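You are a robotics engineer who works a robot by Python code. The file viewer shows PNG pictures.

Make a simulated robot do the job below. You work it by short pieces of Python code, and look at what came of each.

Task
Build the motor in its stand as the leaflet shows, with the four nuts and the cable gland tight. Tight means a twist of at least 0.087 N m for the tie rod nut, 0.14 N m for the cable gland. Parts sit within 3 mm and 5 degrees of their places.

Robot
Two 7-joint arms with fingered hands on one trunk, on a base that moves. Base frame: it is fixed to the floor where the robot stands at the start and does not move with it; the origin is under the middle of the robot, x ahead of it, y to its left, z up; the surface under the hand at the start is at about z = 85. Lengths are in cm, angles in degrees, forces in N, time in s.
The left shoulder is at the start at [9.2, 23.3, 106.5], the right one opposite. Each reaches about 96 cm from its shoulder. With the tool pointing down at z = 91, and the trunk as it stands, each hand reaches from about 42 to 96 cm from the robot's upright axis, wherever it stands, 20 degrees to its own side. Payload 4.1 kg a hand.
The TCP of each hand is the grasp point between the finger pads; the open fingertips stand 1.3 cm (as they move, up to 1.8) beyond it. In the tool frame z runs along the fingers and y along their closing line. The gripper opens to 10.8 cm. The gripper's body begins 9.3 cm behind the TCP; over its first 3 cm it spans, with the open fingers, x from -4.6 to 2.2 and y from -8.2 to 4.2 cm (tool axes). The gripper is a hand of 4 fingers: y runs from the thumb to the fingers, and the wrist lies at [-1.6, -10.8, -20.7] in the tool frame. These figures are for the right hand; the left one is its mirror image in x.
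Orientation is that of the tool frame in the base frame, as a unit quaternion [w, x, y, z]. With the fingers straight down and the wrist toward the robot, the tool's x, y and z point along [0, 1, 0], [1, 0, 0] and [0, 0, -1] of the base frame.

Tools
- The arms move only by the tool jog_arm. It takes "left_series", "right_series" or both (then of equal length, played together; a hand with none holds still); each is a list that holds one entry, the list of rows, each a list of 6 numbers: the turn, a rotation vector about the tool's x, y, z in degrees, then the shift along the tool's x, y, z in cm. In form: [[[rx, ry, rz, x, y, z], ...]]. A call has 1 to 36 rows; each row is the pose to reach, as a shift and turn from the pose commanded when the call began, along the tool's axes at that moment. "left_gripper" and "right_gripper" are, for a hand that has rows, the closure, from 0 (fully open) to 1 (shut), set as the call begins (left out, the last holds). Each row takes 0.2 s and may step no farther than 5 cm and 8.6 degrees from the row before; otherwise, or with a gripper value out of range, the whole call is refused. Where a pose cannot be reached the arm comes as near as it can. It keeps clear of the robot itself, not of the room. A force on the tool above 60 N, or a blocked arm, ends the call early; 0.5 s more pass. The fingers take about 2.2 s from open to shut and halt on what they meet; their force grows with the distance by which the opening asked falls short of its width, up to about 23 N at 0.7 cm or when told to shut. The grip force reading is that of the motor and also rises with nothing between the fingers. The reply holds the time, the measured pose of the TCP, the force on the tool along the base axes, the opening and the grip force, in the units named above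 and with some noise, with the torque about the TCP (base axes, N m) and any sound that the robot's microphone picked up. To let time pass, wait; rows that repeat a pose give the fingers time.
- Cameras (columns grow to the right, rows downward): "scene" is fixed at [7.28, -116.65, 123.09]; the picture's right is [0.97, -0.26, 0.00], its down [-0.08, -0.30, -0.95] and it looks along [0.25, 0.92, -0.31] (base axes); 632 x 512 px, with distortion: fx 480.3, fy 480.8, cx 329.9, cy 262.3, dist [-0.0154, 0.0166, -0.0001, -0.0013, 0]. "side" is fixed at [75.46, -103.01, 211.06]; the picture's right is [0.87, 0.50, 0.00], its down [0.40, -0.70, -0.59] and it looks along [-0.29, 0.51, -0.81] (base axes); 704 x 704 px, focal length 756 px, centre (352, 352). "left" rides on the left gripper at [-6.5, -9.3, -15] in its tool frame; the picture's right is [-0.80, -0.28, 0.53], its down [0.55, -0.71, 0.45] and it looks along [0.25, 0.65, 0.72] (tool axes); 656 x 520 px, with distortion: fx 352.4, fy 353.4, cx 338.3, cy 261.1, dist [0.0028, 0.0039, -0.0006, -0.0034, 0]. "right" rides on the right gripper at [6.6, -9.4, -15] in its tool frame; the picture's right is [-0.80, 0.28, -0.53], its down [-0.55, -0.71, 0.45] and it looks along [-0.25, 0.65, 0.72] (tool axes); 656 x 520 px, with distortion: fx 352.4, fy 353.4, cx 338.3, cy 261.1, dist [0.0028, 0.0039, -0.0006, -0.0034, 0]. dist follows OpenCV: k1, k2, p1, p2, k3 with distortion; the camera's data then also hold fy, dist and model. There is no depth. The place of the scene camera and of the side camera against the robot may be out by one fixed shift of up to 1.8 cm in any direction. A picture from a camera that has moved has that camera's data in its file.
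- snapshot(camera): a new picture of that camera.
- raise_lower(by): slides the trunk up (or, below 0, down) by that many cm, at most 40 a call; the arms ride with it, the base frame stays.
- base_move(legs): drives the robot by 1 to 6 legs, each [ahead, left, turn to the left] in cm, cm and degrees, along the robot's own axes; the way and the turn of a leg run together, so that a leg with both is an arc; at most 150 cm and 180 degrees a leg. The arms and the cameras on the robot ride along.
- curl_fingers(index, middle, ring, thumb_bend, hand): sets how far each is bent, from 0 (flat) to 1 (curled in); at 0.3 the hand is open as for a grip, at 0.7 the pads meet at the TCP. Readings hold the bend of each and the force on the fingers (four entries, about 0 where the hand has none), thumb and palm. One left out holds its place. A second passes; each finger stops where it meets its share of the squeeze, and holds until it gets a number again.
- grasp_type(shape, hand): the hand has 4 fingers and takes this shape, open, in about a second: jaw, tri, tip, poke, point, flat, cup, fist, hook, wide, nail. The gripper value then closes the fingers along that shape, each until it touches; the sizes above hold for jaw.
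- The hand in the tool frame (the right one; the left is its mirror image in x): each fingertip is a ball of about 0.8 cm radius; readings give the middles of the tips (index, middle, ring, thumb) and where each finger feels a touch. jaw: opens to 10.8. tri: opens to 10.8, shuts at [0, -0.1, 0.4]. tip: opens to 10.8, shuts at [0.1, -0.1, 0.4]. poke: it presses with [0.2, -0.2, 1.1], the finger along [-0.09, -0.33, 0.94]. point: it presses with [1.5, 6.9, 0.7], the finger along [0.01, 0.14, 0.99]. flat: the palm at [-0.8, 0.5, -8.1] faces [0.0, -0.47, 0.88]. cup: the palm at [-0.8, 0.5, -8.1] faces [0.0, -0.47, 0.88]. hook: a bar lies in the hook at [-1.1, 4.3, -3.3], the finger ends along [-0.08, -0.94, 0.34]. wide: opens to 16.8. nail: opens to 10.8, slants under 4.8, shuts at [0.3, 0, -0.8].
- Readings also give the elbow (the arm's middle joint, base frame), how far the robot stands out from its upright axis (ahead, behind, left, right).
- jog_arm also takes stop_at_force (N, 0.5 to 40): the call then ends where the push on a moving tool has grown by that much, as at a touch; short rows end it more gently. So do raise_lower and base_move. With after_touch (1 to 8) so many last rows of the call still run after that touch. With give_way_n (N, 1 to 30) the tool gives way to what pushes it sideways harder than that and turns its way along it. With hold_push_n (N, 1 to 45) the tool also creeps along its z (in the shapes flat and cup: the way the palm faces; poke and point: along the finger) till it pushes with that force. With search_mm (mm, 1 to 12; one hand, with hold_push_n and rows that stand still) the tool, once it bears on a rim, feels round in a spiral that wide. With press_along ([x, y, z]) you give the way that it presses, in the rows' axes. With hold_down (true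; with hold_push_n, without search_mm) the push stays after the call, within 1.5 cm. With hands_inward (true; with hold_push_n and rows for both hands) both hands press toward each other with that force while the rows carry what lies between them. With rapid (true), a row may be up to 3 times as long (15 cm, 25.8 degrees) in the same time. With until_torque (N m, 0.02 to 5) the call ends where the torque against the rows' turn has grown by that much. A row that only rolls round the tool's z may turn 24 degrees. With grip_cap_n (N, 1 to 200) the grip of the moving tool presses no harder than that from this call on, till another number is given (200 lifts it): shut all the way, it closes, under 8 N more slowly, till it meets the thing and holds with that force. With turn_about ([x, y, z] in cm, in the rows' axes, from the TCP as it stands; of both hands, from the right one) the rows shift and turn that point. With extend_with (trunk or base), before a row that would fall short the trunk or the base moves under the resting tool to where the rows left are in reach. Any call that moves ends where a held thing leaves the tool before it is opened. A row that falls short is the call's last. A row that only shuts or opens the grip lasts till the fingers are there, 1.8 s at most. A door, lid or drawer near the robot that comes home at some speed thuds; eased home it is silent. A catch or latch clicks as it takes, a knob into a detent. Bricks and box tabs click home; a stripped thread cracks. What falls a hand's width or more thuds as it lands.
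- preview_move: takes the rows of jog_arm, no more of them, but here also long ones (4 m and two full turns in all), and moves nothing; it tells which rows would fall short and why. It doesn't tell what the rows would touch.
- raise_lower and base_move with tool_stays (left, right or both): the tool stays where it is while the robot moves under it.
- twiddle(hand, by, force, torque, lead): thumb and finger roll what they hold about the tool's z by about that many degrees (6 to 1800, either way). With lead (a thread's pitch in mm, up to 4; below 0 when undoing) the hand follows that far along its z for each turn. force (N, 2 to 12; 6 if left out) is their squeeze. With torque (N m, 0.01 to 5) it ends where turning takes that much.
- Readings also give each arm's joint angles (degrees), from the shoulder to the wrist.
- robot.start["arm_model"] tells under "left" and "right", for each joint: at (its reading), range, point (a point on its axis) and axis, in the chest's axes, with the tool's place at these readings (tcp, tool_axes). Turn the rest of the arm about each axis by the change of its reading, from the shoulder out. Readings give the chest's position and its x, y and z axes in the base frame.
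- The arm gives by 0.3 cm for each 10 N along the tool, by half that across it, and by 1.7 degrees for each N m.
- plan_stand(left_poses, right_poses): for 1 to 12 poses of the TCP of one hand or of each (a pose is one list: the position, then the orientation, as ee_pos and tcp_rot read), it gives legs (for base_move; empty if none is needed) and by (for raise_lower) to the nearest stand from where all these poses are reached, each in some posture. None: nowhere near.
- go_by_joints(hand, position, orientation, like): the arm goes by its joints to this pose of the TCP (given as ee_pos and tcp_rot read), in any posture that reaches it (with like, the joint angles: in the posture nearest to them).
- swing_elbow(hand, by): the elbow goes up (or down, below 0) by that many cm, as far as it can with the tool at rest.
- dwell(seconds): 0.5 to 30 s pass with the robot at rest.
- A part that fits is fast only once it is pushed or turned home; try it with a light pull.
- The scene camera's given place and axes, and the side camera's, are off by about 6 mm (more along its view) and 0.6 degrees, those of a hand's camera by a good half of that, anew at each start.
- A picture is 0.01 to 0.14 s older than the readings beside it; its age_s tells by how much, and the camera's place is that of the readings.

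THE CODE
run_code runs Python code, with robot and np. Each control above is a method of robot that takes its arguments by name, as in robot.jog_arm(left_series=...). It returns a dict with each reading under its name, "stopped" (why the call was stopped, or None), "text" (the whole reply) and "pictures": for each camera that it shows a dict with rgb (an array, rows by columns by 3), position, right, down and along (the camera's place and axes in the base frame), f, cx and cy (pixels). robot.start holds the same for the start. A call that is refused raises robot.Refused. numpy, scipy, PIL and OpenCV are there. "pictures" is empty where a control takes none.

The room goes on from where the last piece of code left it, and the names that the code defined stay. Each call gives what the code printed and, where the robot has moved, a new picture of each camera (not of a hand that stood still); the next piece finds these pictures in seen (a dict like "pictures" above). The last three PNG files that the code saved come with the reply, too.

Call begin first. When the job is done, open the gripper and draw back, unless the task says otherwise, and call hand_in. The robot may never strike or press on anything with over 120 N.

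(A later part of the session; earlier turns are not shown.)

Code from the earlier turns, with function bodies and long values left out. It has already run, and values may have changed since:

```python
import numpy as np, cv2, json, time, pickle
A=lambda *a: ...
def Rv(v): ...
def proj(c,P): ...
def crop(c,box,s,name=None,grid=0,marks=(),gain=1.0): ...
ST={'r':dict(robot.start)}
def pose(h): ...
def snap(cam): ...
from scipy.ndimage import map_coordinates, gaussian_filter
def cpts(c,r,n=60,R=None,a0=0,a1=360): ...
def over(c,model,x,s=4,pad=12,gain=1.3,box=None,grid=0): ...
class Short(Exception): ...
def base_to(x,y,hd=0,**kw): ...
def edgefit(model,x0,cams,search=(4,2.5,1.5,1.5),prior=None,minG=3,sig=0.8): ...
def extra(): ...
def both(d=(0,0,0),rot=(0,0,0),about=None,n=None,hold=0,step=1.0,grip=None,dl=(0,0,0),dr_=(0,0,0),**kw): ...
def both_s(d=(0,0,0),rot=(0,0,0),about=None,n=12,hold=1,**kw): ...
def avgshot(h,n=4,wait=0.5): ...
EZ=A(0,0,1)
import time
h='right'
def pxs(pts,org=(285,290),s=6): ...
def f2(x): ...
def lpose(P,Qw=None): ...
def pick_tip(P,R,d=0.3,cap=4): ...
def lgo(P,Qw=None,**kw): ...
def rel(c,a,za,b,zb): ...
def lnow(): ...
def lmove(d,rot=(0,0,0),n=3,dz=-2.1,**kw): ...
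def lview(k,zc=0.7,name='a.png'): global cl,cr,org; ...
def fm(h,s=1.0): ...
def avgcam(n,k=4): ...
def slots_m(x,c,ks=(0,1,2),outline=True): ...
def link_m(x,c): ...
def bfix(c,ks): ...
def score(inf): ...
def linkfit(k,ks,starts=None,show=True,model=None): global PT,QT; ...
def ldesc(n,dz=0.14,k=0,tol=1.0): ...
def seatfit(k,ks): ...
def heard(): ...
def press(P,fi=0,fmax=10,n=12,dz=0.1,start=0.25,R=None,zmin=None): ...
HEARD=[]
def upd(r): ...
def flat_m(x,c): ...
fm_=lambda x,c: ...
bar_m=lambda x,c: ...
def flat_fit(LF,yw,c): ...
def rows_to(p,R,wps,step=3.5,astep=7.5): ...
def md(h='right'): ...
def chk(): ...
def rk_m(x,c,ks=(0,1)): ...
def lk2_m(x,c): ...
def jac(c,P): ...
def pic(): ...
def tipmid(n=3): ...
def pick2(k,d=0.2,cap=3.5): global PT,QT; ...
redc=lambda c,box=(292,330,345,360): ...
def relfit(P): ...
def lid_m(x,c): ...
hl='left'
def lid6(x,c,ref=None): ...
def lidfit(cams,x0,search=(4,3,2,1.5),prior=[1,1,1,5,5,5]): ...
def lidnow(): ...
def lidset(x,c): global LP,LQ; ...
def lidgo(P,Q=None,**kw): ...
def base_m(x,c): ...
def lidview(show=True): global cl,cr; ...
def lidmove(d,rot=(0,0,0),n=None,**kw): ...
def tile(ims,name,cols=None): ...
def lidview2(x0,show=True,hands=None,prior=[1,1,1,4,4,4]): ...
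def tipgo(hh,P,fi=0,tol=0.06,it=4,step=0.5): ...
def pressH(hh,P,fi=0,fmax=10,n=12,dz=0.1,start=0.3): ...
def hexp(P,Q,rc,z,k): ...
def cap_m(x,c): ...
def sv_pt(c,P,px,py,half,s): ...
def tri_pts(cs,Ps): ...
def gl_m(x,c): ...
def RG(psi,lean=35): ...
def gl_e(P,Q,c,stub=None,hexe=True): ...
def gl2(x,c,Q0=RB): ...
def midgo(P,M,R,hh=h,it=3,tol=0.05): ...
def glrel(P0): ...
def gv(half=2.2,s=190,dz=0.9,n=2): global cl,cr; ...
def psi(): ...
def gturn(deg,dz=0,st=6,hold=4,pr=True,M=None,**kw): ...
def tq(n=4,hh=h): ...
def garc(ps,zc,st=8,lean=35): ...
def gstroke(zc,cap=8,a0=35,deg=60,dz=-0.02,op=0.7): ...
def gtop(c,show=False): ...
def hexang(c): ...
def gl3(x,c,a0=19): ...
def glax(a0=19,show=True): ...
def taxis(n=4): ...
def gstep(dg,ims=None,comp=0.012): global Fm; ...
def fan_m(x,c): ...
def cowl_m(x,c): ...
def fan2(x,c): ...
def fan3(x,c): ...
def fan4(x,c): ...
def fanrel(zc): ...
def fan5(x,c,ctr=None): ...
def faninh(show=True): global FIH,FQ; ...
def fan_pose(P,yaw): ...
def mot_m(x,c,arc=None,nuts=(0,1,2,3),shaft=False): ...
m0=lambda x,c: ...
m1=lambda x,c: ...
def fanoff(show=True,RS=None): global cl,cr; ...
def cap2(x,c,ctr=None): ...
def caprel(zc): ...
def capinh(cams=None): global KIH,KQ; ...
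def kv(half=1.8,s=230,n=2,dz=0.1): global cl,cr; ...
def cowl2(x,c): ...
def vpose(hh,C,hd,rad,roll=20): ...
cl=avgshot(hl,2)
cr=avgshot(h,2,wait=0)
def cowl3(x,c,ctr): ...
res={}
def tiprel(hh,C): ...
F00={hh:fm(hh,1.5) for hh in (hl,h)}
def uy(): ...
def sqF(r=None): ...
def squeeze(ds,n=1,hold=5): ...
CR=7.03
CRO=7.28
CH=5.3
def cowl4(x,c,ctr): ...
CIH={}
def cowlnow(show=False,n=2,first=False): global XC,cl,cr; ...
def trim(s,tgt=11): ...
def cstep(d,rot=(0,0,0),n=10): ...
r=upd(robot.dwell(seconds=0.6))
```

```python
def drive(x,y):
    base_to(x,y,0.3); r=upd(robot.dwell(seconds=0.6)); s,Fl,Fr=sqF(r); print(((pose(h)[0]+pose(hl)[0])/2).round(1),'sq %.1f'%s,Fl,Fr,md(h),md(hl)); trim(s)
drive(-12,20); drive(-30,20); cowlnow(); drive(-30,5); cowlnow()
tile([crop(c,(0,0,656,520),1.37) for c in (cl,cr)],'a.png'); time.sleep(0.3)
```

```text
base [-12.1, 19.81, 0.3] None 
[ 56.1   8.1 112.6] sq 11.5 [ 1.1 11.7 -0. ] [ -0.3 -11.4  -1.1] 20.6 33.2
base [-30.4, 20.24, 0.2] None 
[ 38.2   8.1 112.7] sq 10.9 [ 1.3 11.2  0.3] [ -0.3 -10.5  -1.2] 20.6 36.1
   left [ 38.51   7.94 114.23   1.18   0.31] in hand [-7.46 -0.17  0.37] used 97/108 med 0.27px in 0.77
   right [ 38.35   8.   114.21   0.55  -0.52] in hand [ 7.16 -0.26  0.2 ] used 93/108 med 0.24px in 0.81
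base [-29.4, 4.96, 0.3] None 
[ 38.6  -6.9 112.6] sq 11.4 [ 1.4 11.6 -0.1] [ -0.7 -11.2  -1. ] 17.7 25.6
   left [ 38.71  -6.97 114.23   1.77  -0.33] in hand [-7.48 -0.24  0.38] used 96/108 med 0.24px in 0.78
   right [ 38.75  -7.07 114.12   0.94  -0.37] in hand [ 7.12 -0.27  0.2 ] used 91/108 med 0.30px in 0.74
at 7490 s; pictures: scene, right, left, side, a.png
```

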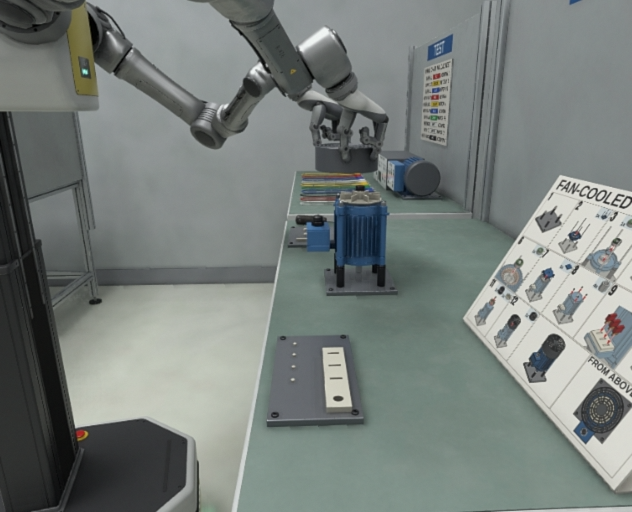

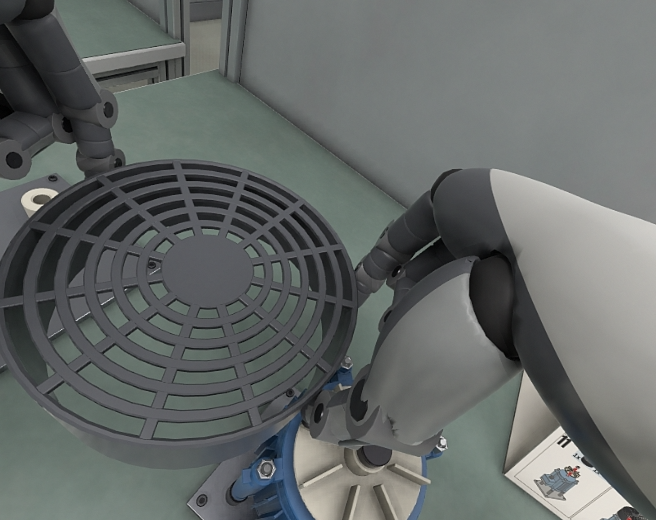

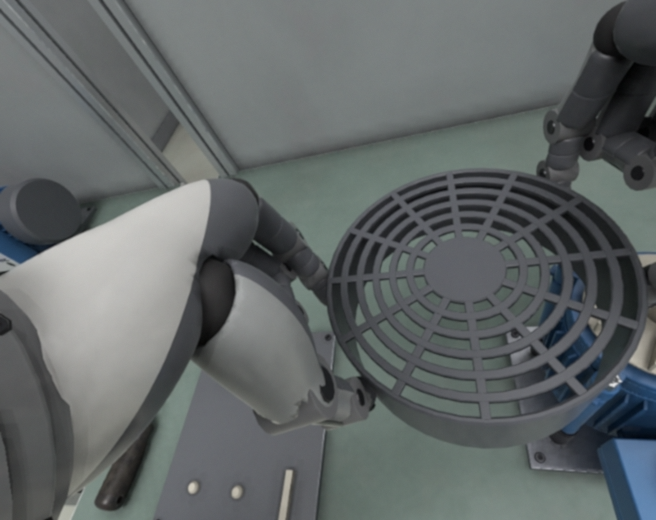

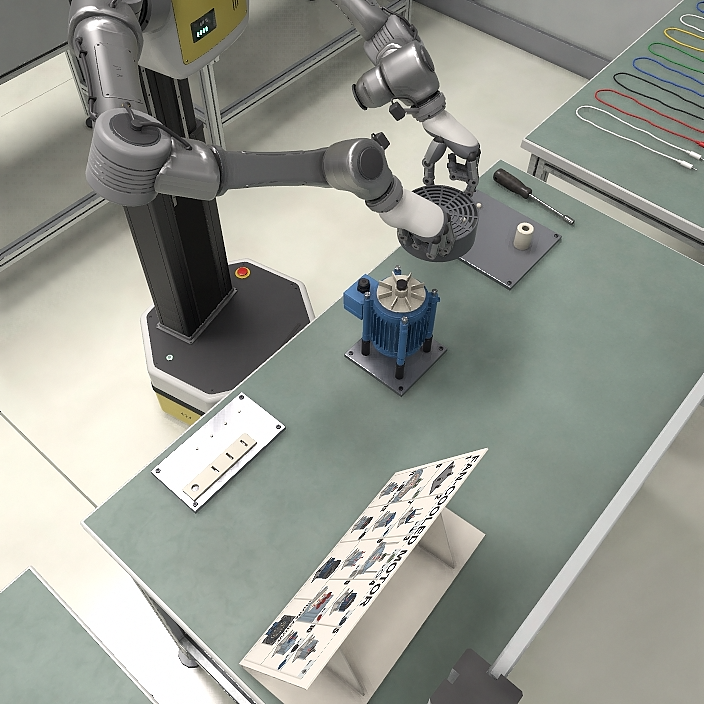

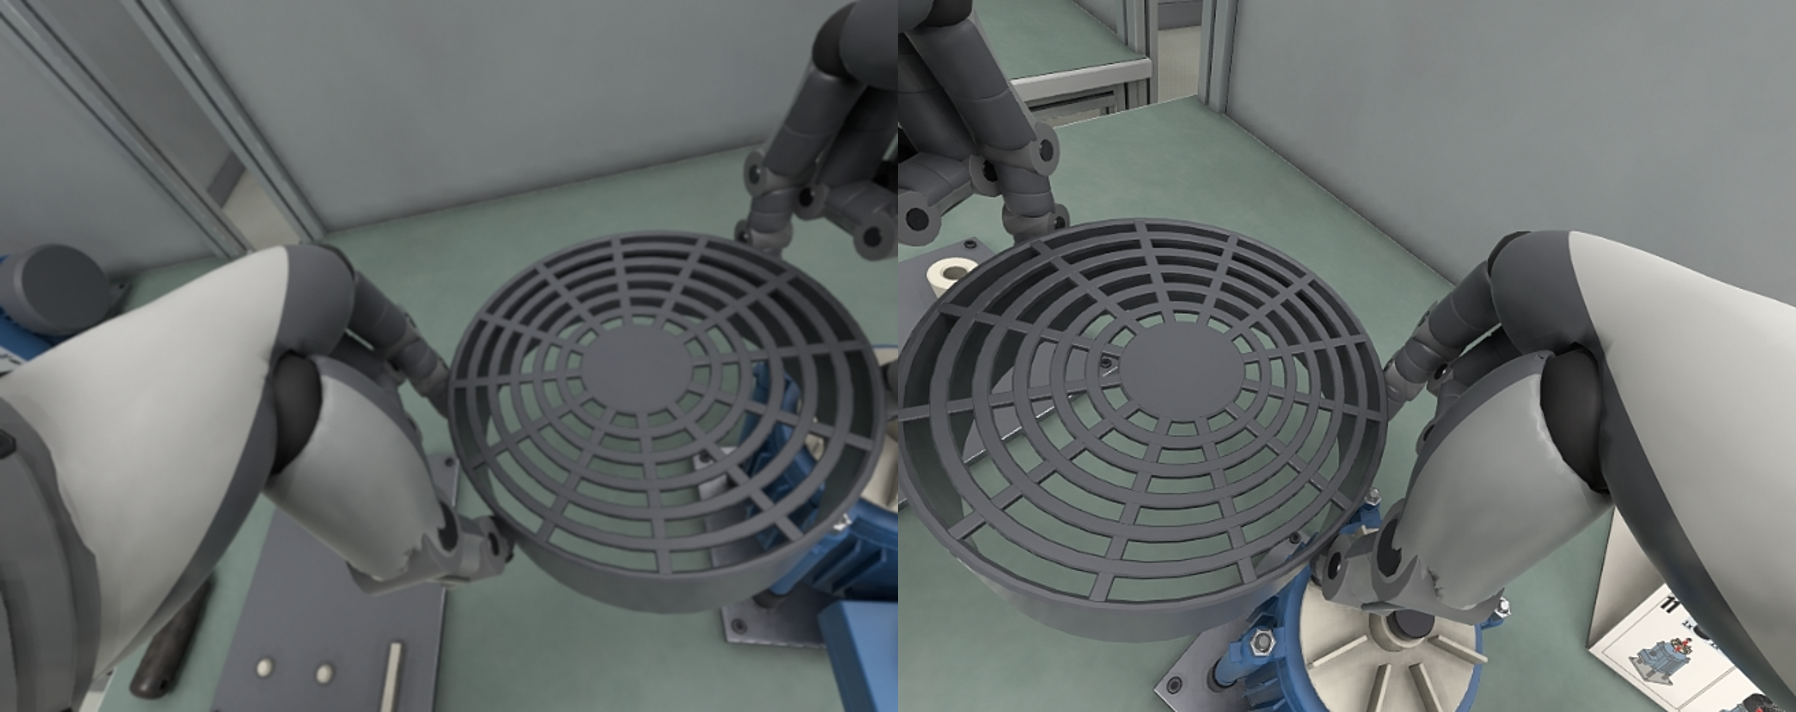

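```python
b=ST['r']['robot x, y, heading']; m=(XC[h][:2]+XC[hl][:2])/2
drive(b[0]+38.2-m[0],b[1]-19.4-m[1]); cowlnow()
m=(XC[h]+XC[hl])/2; cstep((np.clip(38.25-m[0],-1,1),np.clip(-19.42-m[1],-1,1),-1.2),(-m[3],-m[4],0),n=6); cowlnow(n=3)
def motpts():
    L=[cpts(A(38.2,-19.4,106.85),0.97,16),cpts(A(38.2,-19.4,104.05),4.52,40)]
    for k in range(4):
        a=np.radians(225+90*k-11.39); L.append(cpts(A(38.2+6.18*np.cos(a),-19.4+6.18*np.sin(a),104.3),0.52,12))
    return L
tile([crop(c,bx,2.2,marks=[proj(c,np.vstack([a for a,b in motpts()]))],gain=1.3) for c,bx in ((cl,(256,150,656,520)),(cr,(0,150,400,520)))],'a.png'); time.sleep(0.3)
```

```text
base [-30.02, -7.53, 0.2] None 
[ 38.  -19.4 112.6] sq 11.2 [ 1.1 11.2 -0.5] [ -0.5 -11.2  -0.9] 20.4 20.6
   left [ 38.13 -19.49 114.29   1.54  -0.37] in hand [-7.48 -0.26  0.36] used 96/108 med 0.25px in 0.83
   right [ 38.1  -19.51 114.21   0.61  -0.4 ] in hand [ 7.14 -0.28  0.17] used 88/108 med 0.21px in 0.77
[ 38.2 -19.2 111.4] sq 10.9 [ 1.  11.1 -0.3] [ -0.1 -10.7  -0.8] md 19.3 q4 109.4 99.3 q6 -40.4 -92.5
   left [ 38.34 -19.37 113.     0.57   0.24] in hand [-7.49 -0.23  0.36] used 94/108 med 0.15px in 0.86
   right [ 38.34 -19.34 112.96  -0.62   0.06] in hand [ 7.14 -0.17  0.23] used 93/108 med 0.20px in 0.82
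at 7496 s; pictures: scene, right, left, side, a.png
```

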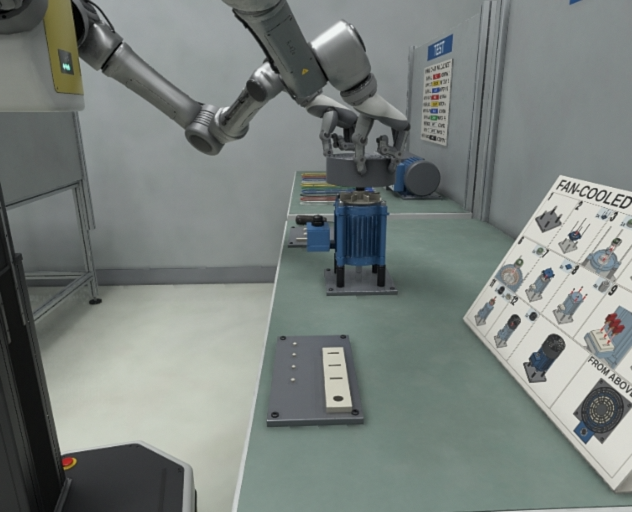

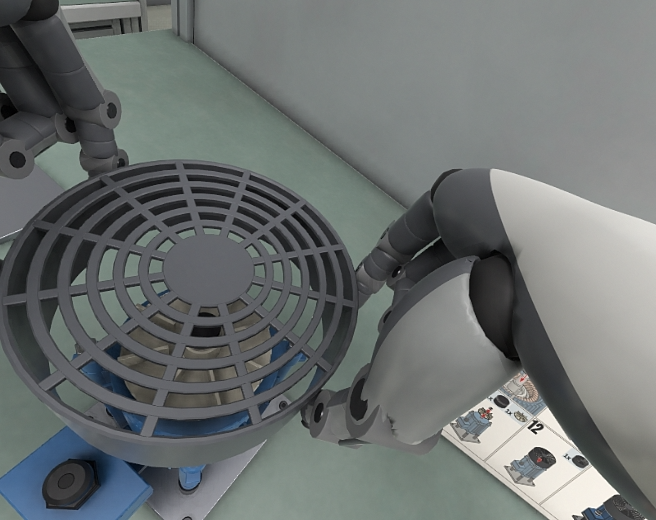

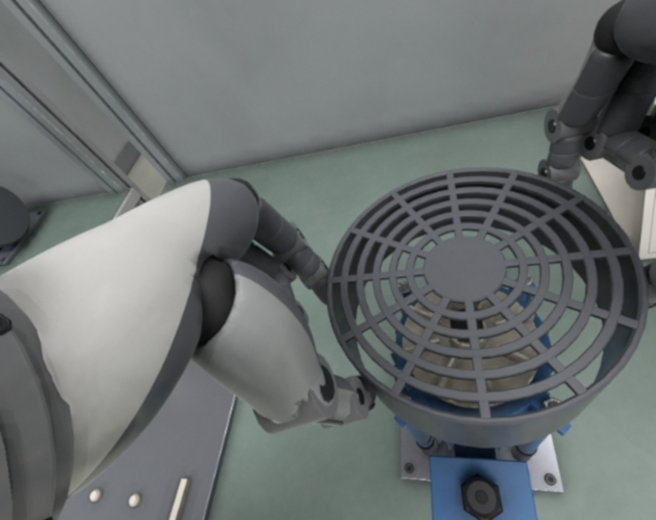

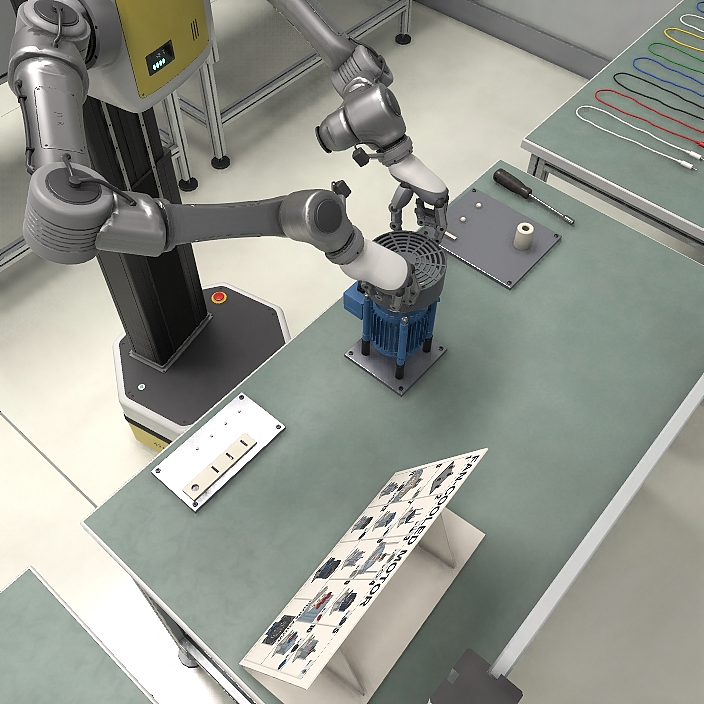

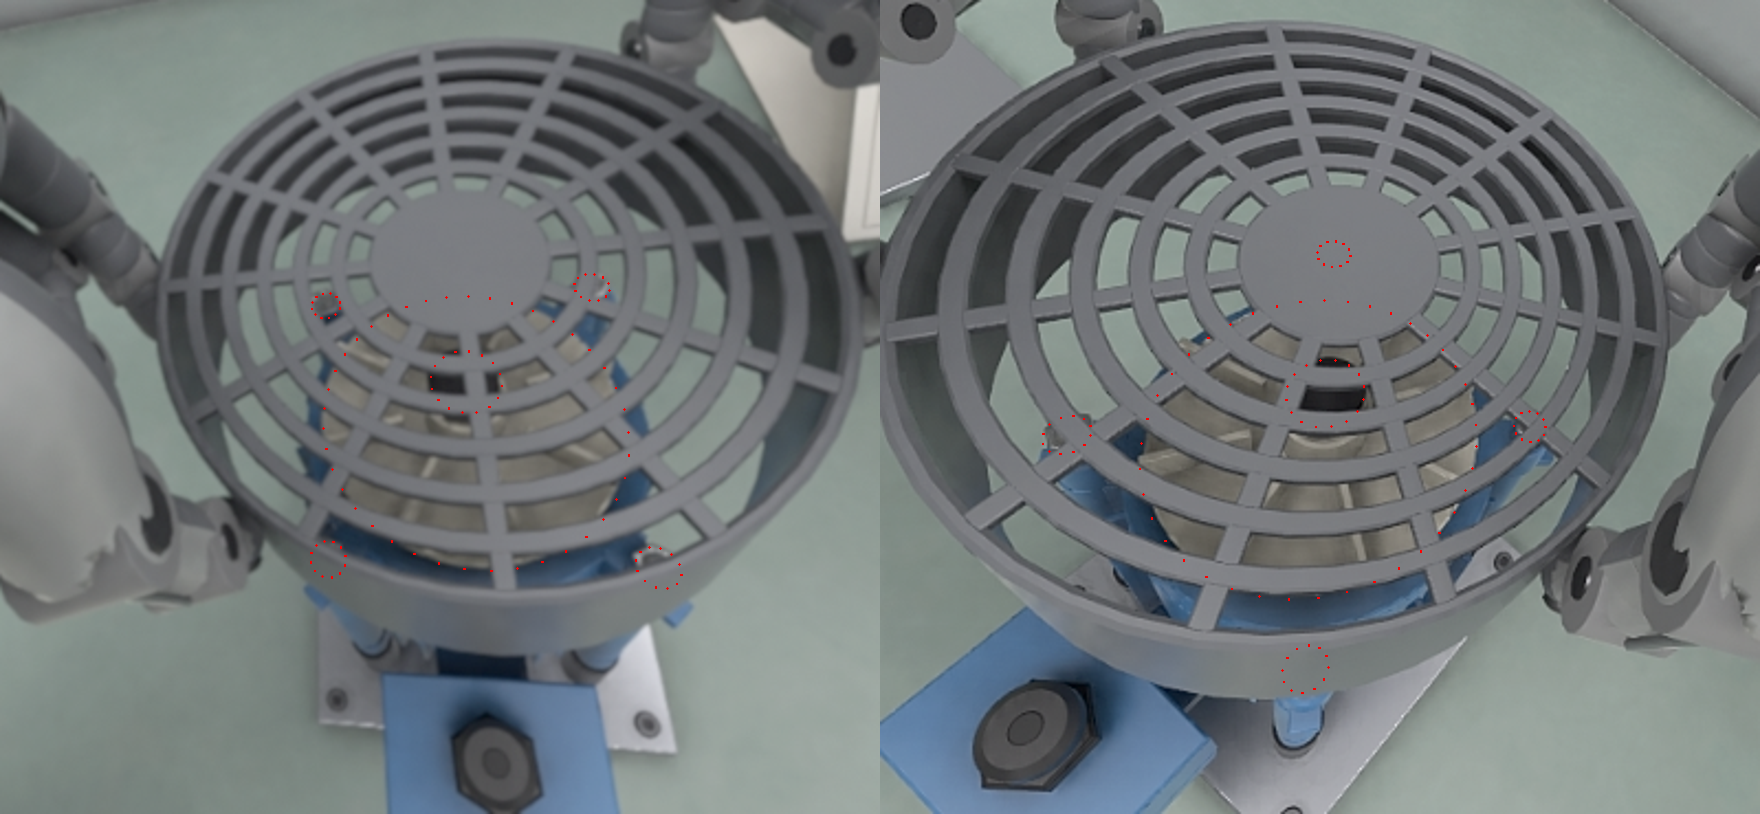

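```python
from scipy.optimize import minimize
def fanmask(c,x0=(38.2,-19.4),z=104.0,r=4.55):
    I=c['rgb'].astype(float); d=I[...,0]-I[...,2]; lab=np.clip((d-6)/6,0,1)-np.clip((-d-18)/10,0,1)
    az=np.degrees(np.arctan2(c['position'][1]+19.4,c['position'][0]-38.2)); t=np.radians(az+np.linspace(-85,85,240)); U_=np.c_[np.cos(t),np.sin(t),0*t]
    def sc(x):
        s=0
        for o in (0.05,0.12,0.2,0.3):
            for sg in (-1,1):
                uv=proj(c,A(x[0],x[1],z)+U_*(x[2]+sg*o)); s+=-sg*map_coordinates(lab,[uv[:,1],uv[:,0]],order=1).sum()
        return -s+300*(x[2]-r)**2
    o=minimize(sc,[x0[0],x0[1],r],method='Nelder-Mead',options=dict(initial_simplex=A([[x0[0],x0[1],r],[x0[0]+.15,x0[1],r],[x0[0],x0[1]+.15,r],[x0[0],x0[1],r+.08]]),xatol=.005,fatol=.1)); return o.x,o.fun
def cowloff(show=True):
    cowlnow(n=3); U2=[];o2=[]; al=[]
    for c in (cl,cr):
        x=XC[c['hand']]; bt=x[:3]+Rv(A(x[3],x[4],0))@A(0,0,-CH); xm,f=fanmask(c); v=A(38.2,-19.4)-c['position'][:2]; v/=np.linalg.norm(v); u=A(v[1],-v[0]); d=bt[:2]-xm[:2]
        U2.append(u); o2.append(d@u); al.append(d); print('  ',c['hand'],'fan',xm.round(2),round(f),'bottom',bt.round(2),'d',d.round(2),'lateral %.2f'%(d@u),u.round(2)); c['xm']=xm
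    dd=np.linalg.solve(A(U2),A(o2)); print('offset lateral-only',dd.round(2),'mean',np.mean(al,0).round(2))
    if show: tile([crop(c,bx,2.2,marks=[proj(c,cpts(A(*c['xm'][:2],104.0),c['xm'][2],60)[0])],gain=1.3) for c,bx in ((cl,(256,150,656,520)),(cr,(0,150,400,520)))],'a.png'); time.sleep(0.3)
    return dd,np.mean(al,0)
cstep((-0.1,-0.03,-2.7),n=10); dd,dm=cowloff()
```

```text
[ 38.  -19.2 108.8] sq 10.9 [ 0.7 11.1 -0.3] [  0.  -10.7  -1. ] md 16.8 q4 107.7 97.6 q6 -39.6 -89.4
   left [ 38.08 -19.45 110.36  -0.06   0.4 ] in hand [-7.49 -0.27  0.29] used 94/108 med 0.23px in 0.83
   right [ 38.18 -19.27 110.27  -1.06   0.28] in hand [ 7.14 -0.21  0.31] used 100/108 med 0.18px in 0.77
   left fan [ 38.53 -19.55   4.71] -188 bottom [ 38.05 -19.45 105.06] d [-0.48  0.09] lateral 0.04 [-0.26 -0.96]
   right fan [ 38.37 -19.39   4.52] -351 bottom [ 38.15 -19.37 104.97] d [-0.22  0.02] lateral -0.13 [ 0.52 -0.85]
offset lateral-only [-0.22  0.02] mean [-0.35  0.06]
at 7500 s; pictures: scene, right, left, side, a.png
```

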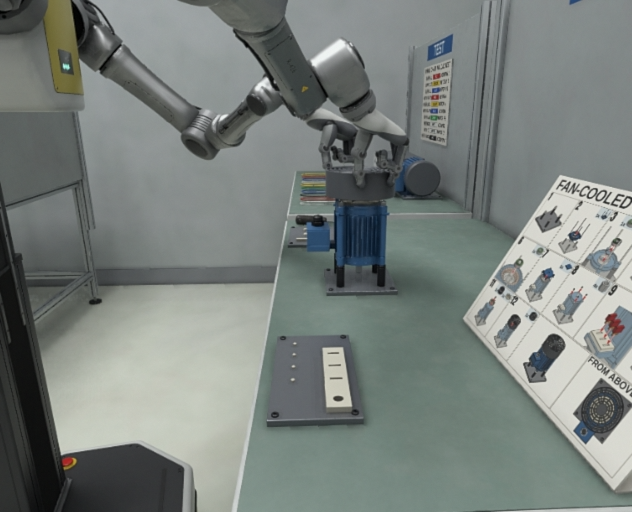

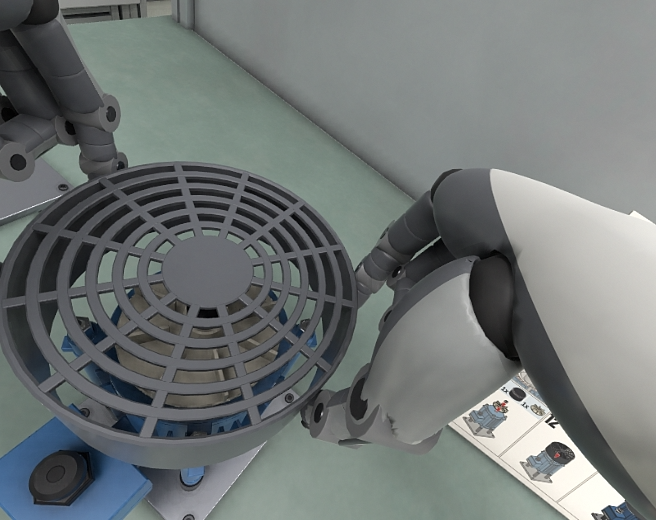

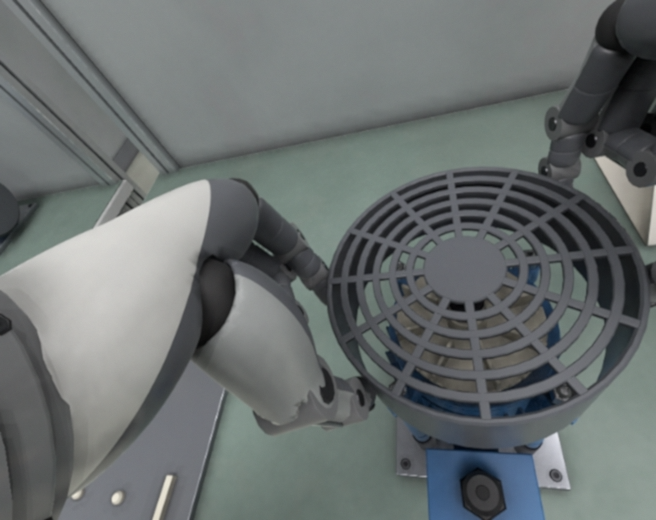

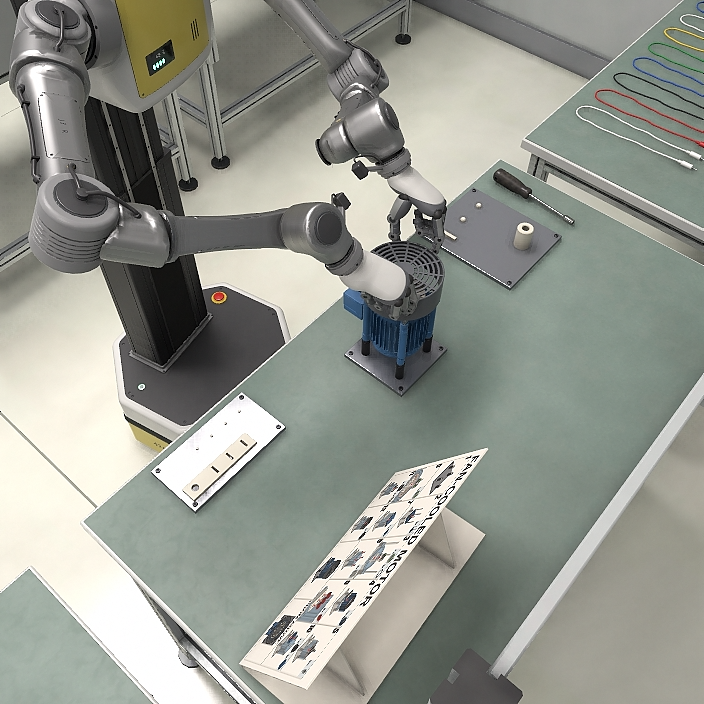

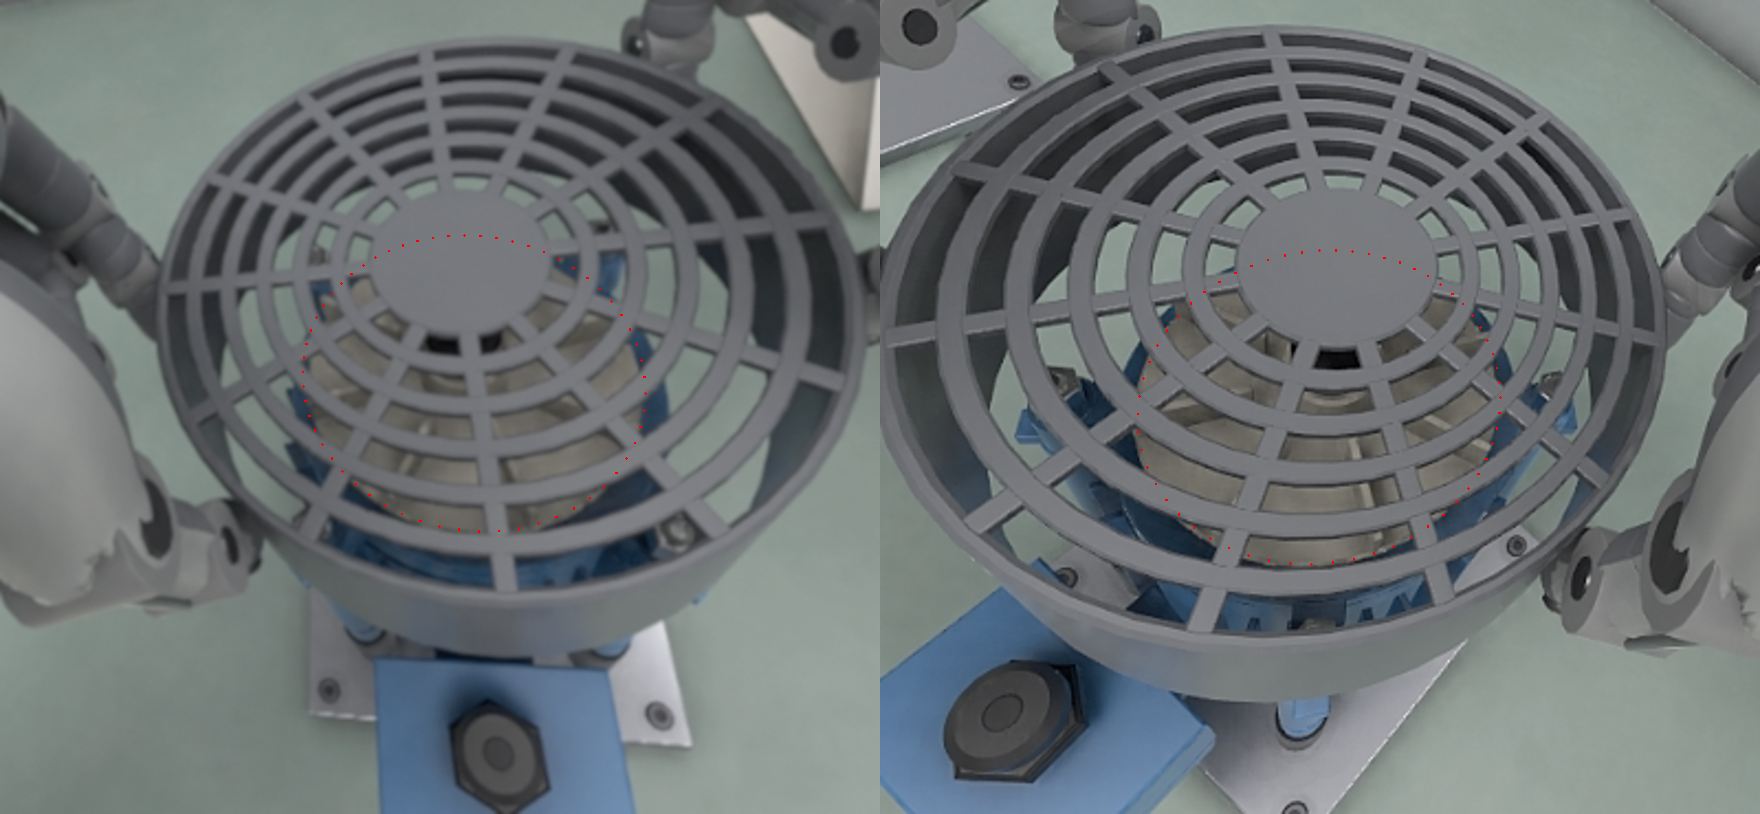

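```python
def netF(r=None):
    r=r or ST['r']; return A(r[hl+'_mean force'])+A(r[h+'_mean force'])-F00[hl]-F00[h]
r=both((0.2,-0.02,-0.3),(0.4,-0.3,0),about=A(38.2,-19.4,105),n=2,hold=5); N0=netF(r); print(N0.round(1),sqF(r))
dd,dm=cowloff(False)
for i in range(6):
    d=np.r_[-np.clip(dd,-.12,.12)*(i==0)*0.8,-0.22]
    r=both(d,n=2,hold=5); n_=netF(r)-N0; s,Fl,Fr=sqF(r); z=np.mean([(pose(k)[0]+pose(k)[1]@CIH[k][0])[2] for k in (h,hl)])-CH
    print(i,'bottom %.2f'%z,'net',n_.round(1),'sq %.1f'%s,Fl,Fr,r[hl+'_torque'],r[h+'_torque'])
    if n_[2]>1.5 or np.hypot(*n_[:2])>2.5: break
dd,dm=cowloff()
```

```text
[ 0.7  0.2 -1.1] (np.float64(11.092769416357644), array([ 1. , 11.1,  0. ]), array([ -0.2, -11.1,  -1.1]))
   left [ 38.4  -19.51 109.97   0.82  -0.01] in hand [-7.48 -0.23  0.38] used 94/108 med 0.21px in 0.84
   right [ 38.4  -19.52 109.91  -0.26  -0.1 ] in hand [ 7.14 -0.26  0.25] used 97/108 med 0.22px in 0.77
   left fan [ 38.71 -19.51   4.7 ] -189 bottom [ 38.4  -19.44 104.67] d [-0.31  0.07] lateral 0.01 [-0.26 -0.97]
   right fan [ 38.52 -19.24   4.76] -306 bottom [ 38.41 -19.55 104.61] d [-0.11 -0.31] lateral 0.19 [ 0.55 -0.84]
offset lateral-only [ 0.23 -0.08] mean [-0.21 -0.12]
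0 bottom 104.38 net [-0.1  0.1 -0. ] sq 11.4 [ 1.1 11.5 -0.2] [ -0.4 -11.3  -0.9] [0.07, 0.0, 0.1] [-0.1, -0.03, 0.01]
1 bottom 104.17 net [-0.2  0.3  0.1] sq 10.8 [ 0.4 11.   0. ] [  0.2 -10.6  -1. ] [0.02, 0.01, 0.06] [-0.1, -0.01, 0.0]
2 bottom 103.94 net [ 0.1  0.1 -0.1] sq 10.4 [ 0.9 10.5 -0. ] [ -0.  -10.4  -1.1] [0.04, 0.01, 0.08] [-0.05, -0.02, 0.02]
3 bottom 103.75 net [-0.2  0.4  0.2] sq 10.8 [ 1.  11.1 -0.2] [ -0.4 -10.5  -0.6] [0.05, 0.01, 0.08] [-0.05, 0.02, 0.05]
4 bottom 103.49 net [-0.4  0.1 -0.2] sq 10.1 [ 0.5 10.2 -0.4] [-0.2 -9.9 -0.9] [0.06, 0.02, 0.13] [-0.05, -0.02, 0.01]
5 bottom 103.19 net [0.  0.1 0.4] sq 10.8 [ 1.5 10.9 -0. ] [ -0.7 -10.7  -0.7] [0.06, -0.03, 0.15] [-0.05, 0.06, -0.02]
   left [ 38.29 -19.39 108.63   0.56  -0.11] in hand [-7.46 -0.23  0.34] used 96/108 med 0.19px in 0.82
   right [ 38.23 -19.35 108.66  -0.53  -0.09] in hand [ 7.12 -0.29  0.29] used 99/108 med 0.25px in 0.75
   left fan [ 38.24 -19.37   4.59] -160 bottom [ 38.3  -19.34 103.33] d [0.06 0.03] lateral -0.04 [-0.26 -0.96]
   right fan [ 38.09 -19.3    4.57] -276 bottom [ 38.24 -19.4  103.36] d [ 0.15 -0.1 ] lateral 0.16 [ 0.53 -0.85]
offset lateral-only [ 0.27 -0.03] mean [ 0.1  -0.04]
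at 7513 s; pictures: scene, right, left, side, a.png
```

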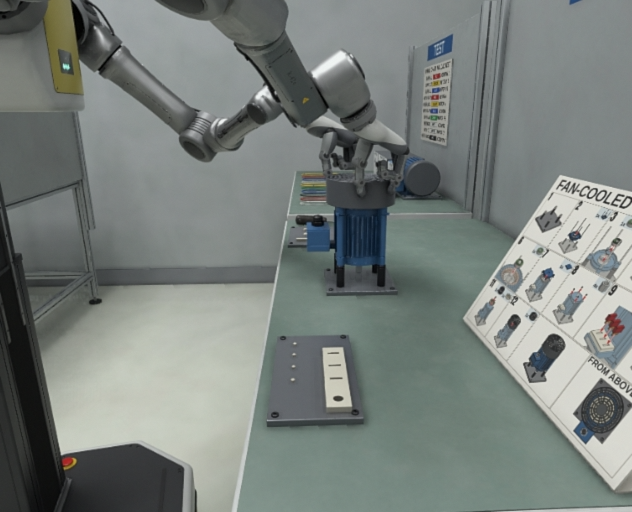

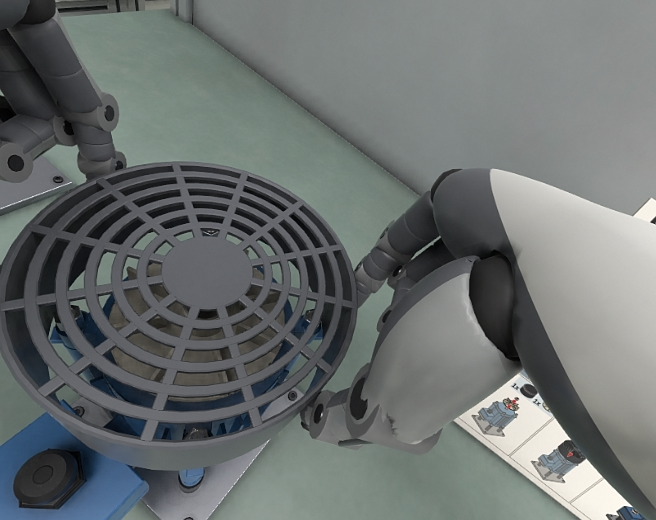

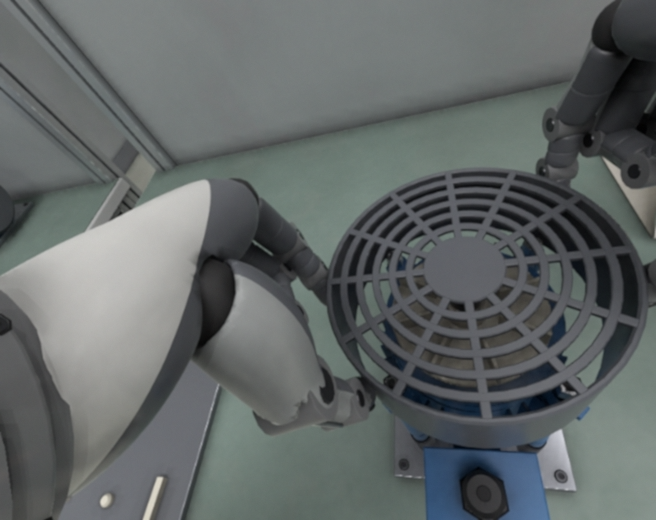

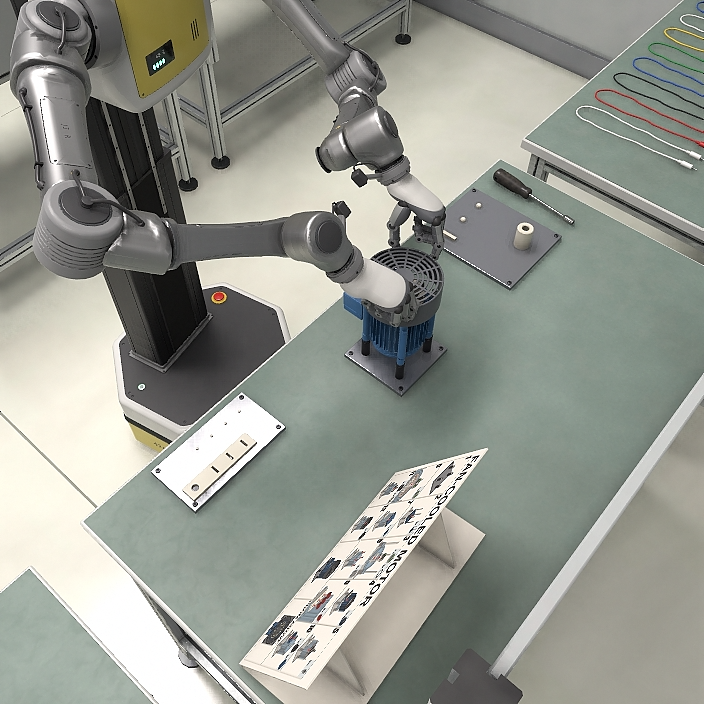

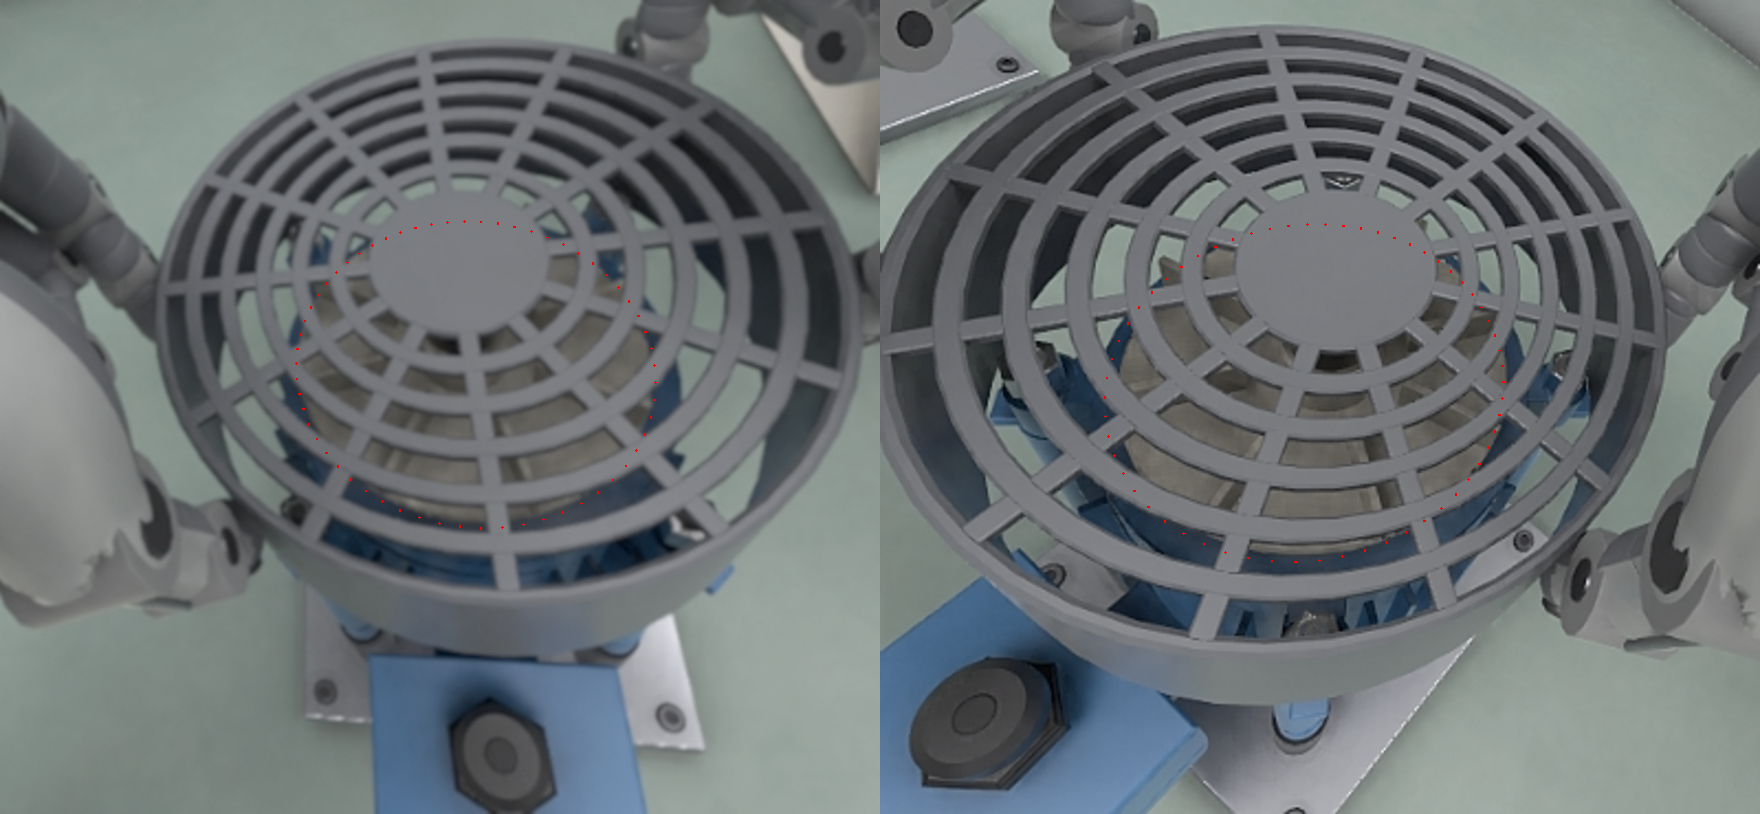

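```python
n_=np.zeros(3); nH=len(HEARD)
for i in range(14):
    d=np.r_[np.clip(n_[:2]*0.03,-.08,.08)*(np.hypot(*n_[:2])>0.8),-0.16]
    r=both(d,n=1,hold=5); n_=netF(r)-N0; s,Fl,Fr=sqF(r); z=np.mean([(pose(k)[0]+pose(k)[1]@CIH[k][0])[2] for k in (h,hl)])-CH
    print(i,'bottom %.2f'%z,'net',n_.round(1),'sq %.1f'%s,Fl,Fr,r[hl+'_torque'],r[h+'_torque'])
    if n_[2]>3 or np.hypot(*n_[:2])>4 or len(HEARD)>nH or s<6: break
cowlnow(n=2); sc_=snap('scene'); uv=proj(sc_,A([[38.2,-19.4,102.]]))[0]
tile([crop(cl,(256,150,656,520),1.6,gain=1.3),crop(cr,(0,150,400,520),1.6,gain=1.3),crop(sc_,(uv[0]-50,uv[1]-50,uv[0]+50,uv[1]+42),6.4)],'a.png',3); time.sleep(0.3)
```

```text
0 bottom 103.09 net [ 0.   0.1 -0.2] sq 10.3 [ 0.8 10.4 -0.4] [ -0.  -10.3  -0.8] [0.05, 0.01, 0.13] [-0.03, -0.01, -0.02]
1 bottom 102.89 net [-0.2  0.1 -0.2] sq 10.6 [ 0.9 10.8 -0.3] [ -0.3 -10.5  -1. ] [0.05, -0.02, 0.18] [-0.05, 0.03, -0.02]
2 bottom 102.77 net [-0.   0.3  0.4] sq 10.6 [ 0.9 10.8 -0.2] [ -0.2 -10.4  -0.5] [0.07, 0.03, 0.02] [-0.03, -0.04, 0.02]
3 bottom 102.68 net [-0.6  0.2  0.2] sq 10.8 [ 0.8 10.9 -0.1] [ -0.7 -10.6  -0.8] [0.08, 0.02, 0.11] [-0.04, -0.02, -0.01]
4 bottom 102.39 net [-0.1 -1.  -0. ] sq 10.6 [ 0.6 10.1 -0.3] [ -0.2 -11.   -0.8] [0.06, -0.01, 0.11] [-0.11, -0.01, 0.01]
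5 bottom 102.37 net [ 0.  -0.   0.2] sq 10.2 [ 1.  10.2 -0.1] [ -0.3 -10.2  -0.8] [0.07, 0.0, 0.14] [-0.06, 0.02, -0.02]
6 bottom 102.10 net [ 0.  -0.1  0.3] sq 11.0 [ 1.3 11.  -0. ] [ -0.5 -11.   -0.7] [0.09, 0.01, 0.05] [-0.04, -0.03, -0.02]
7 bottom 102.06 net [0.2 0.6 2.6] sq 10.7 [ 1.3 11.   0.4] [ -0.3 -10.4   1. ] [0.05, -0.03, 0.17] [-0.05, -0.05, -0.02]
   HEARD snap 7526.8
  STOP None heard: snap
8 bottom 102.05 net [-0.1 -1.9  8.2] sq 10.7 [1.4 9.8 3.6] [ -1.1 -11.6   3.6] [0.07, -0.07, 0.09] [-0.05, 0.01, 0.07]
   left [ 38.18 -19.5  107.57   0.68  -0.19] in hand [-7.52 -0.23  0.29] used 95/108 med 0.22px in 0.82
   right [ 38.19 -19.48 107.43  -0.34  -0.38] in hand [ 7.14 -0.32  0.16] used 93/108 med 0.25px in 0.81
at 7527 s; pictures: scene, right, left, side, a.png
```

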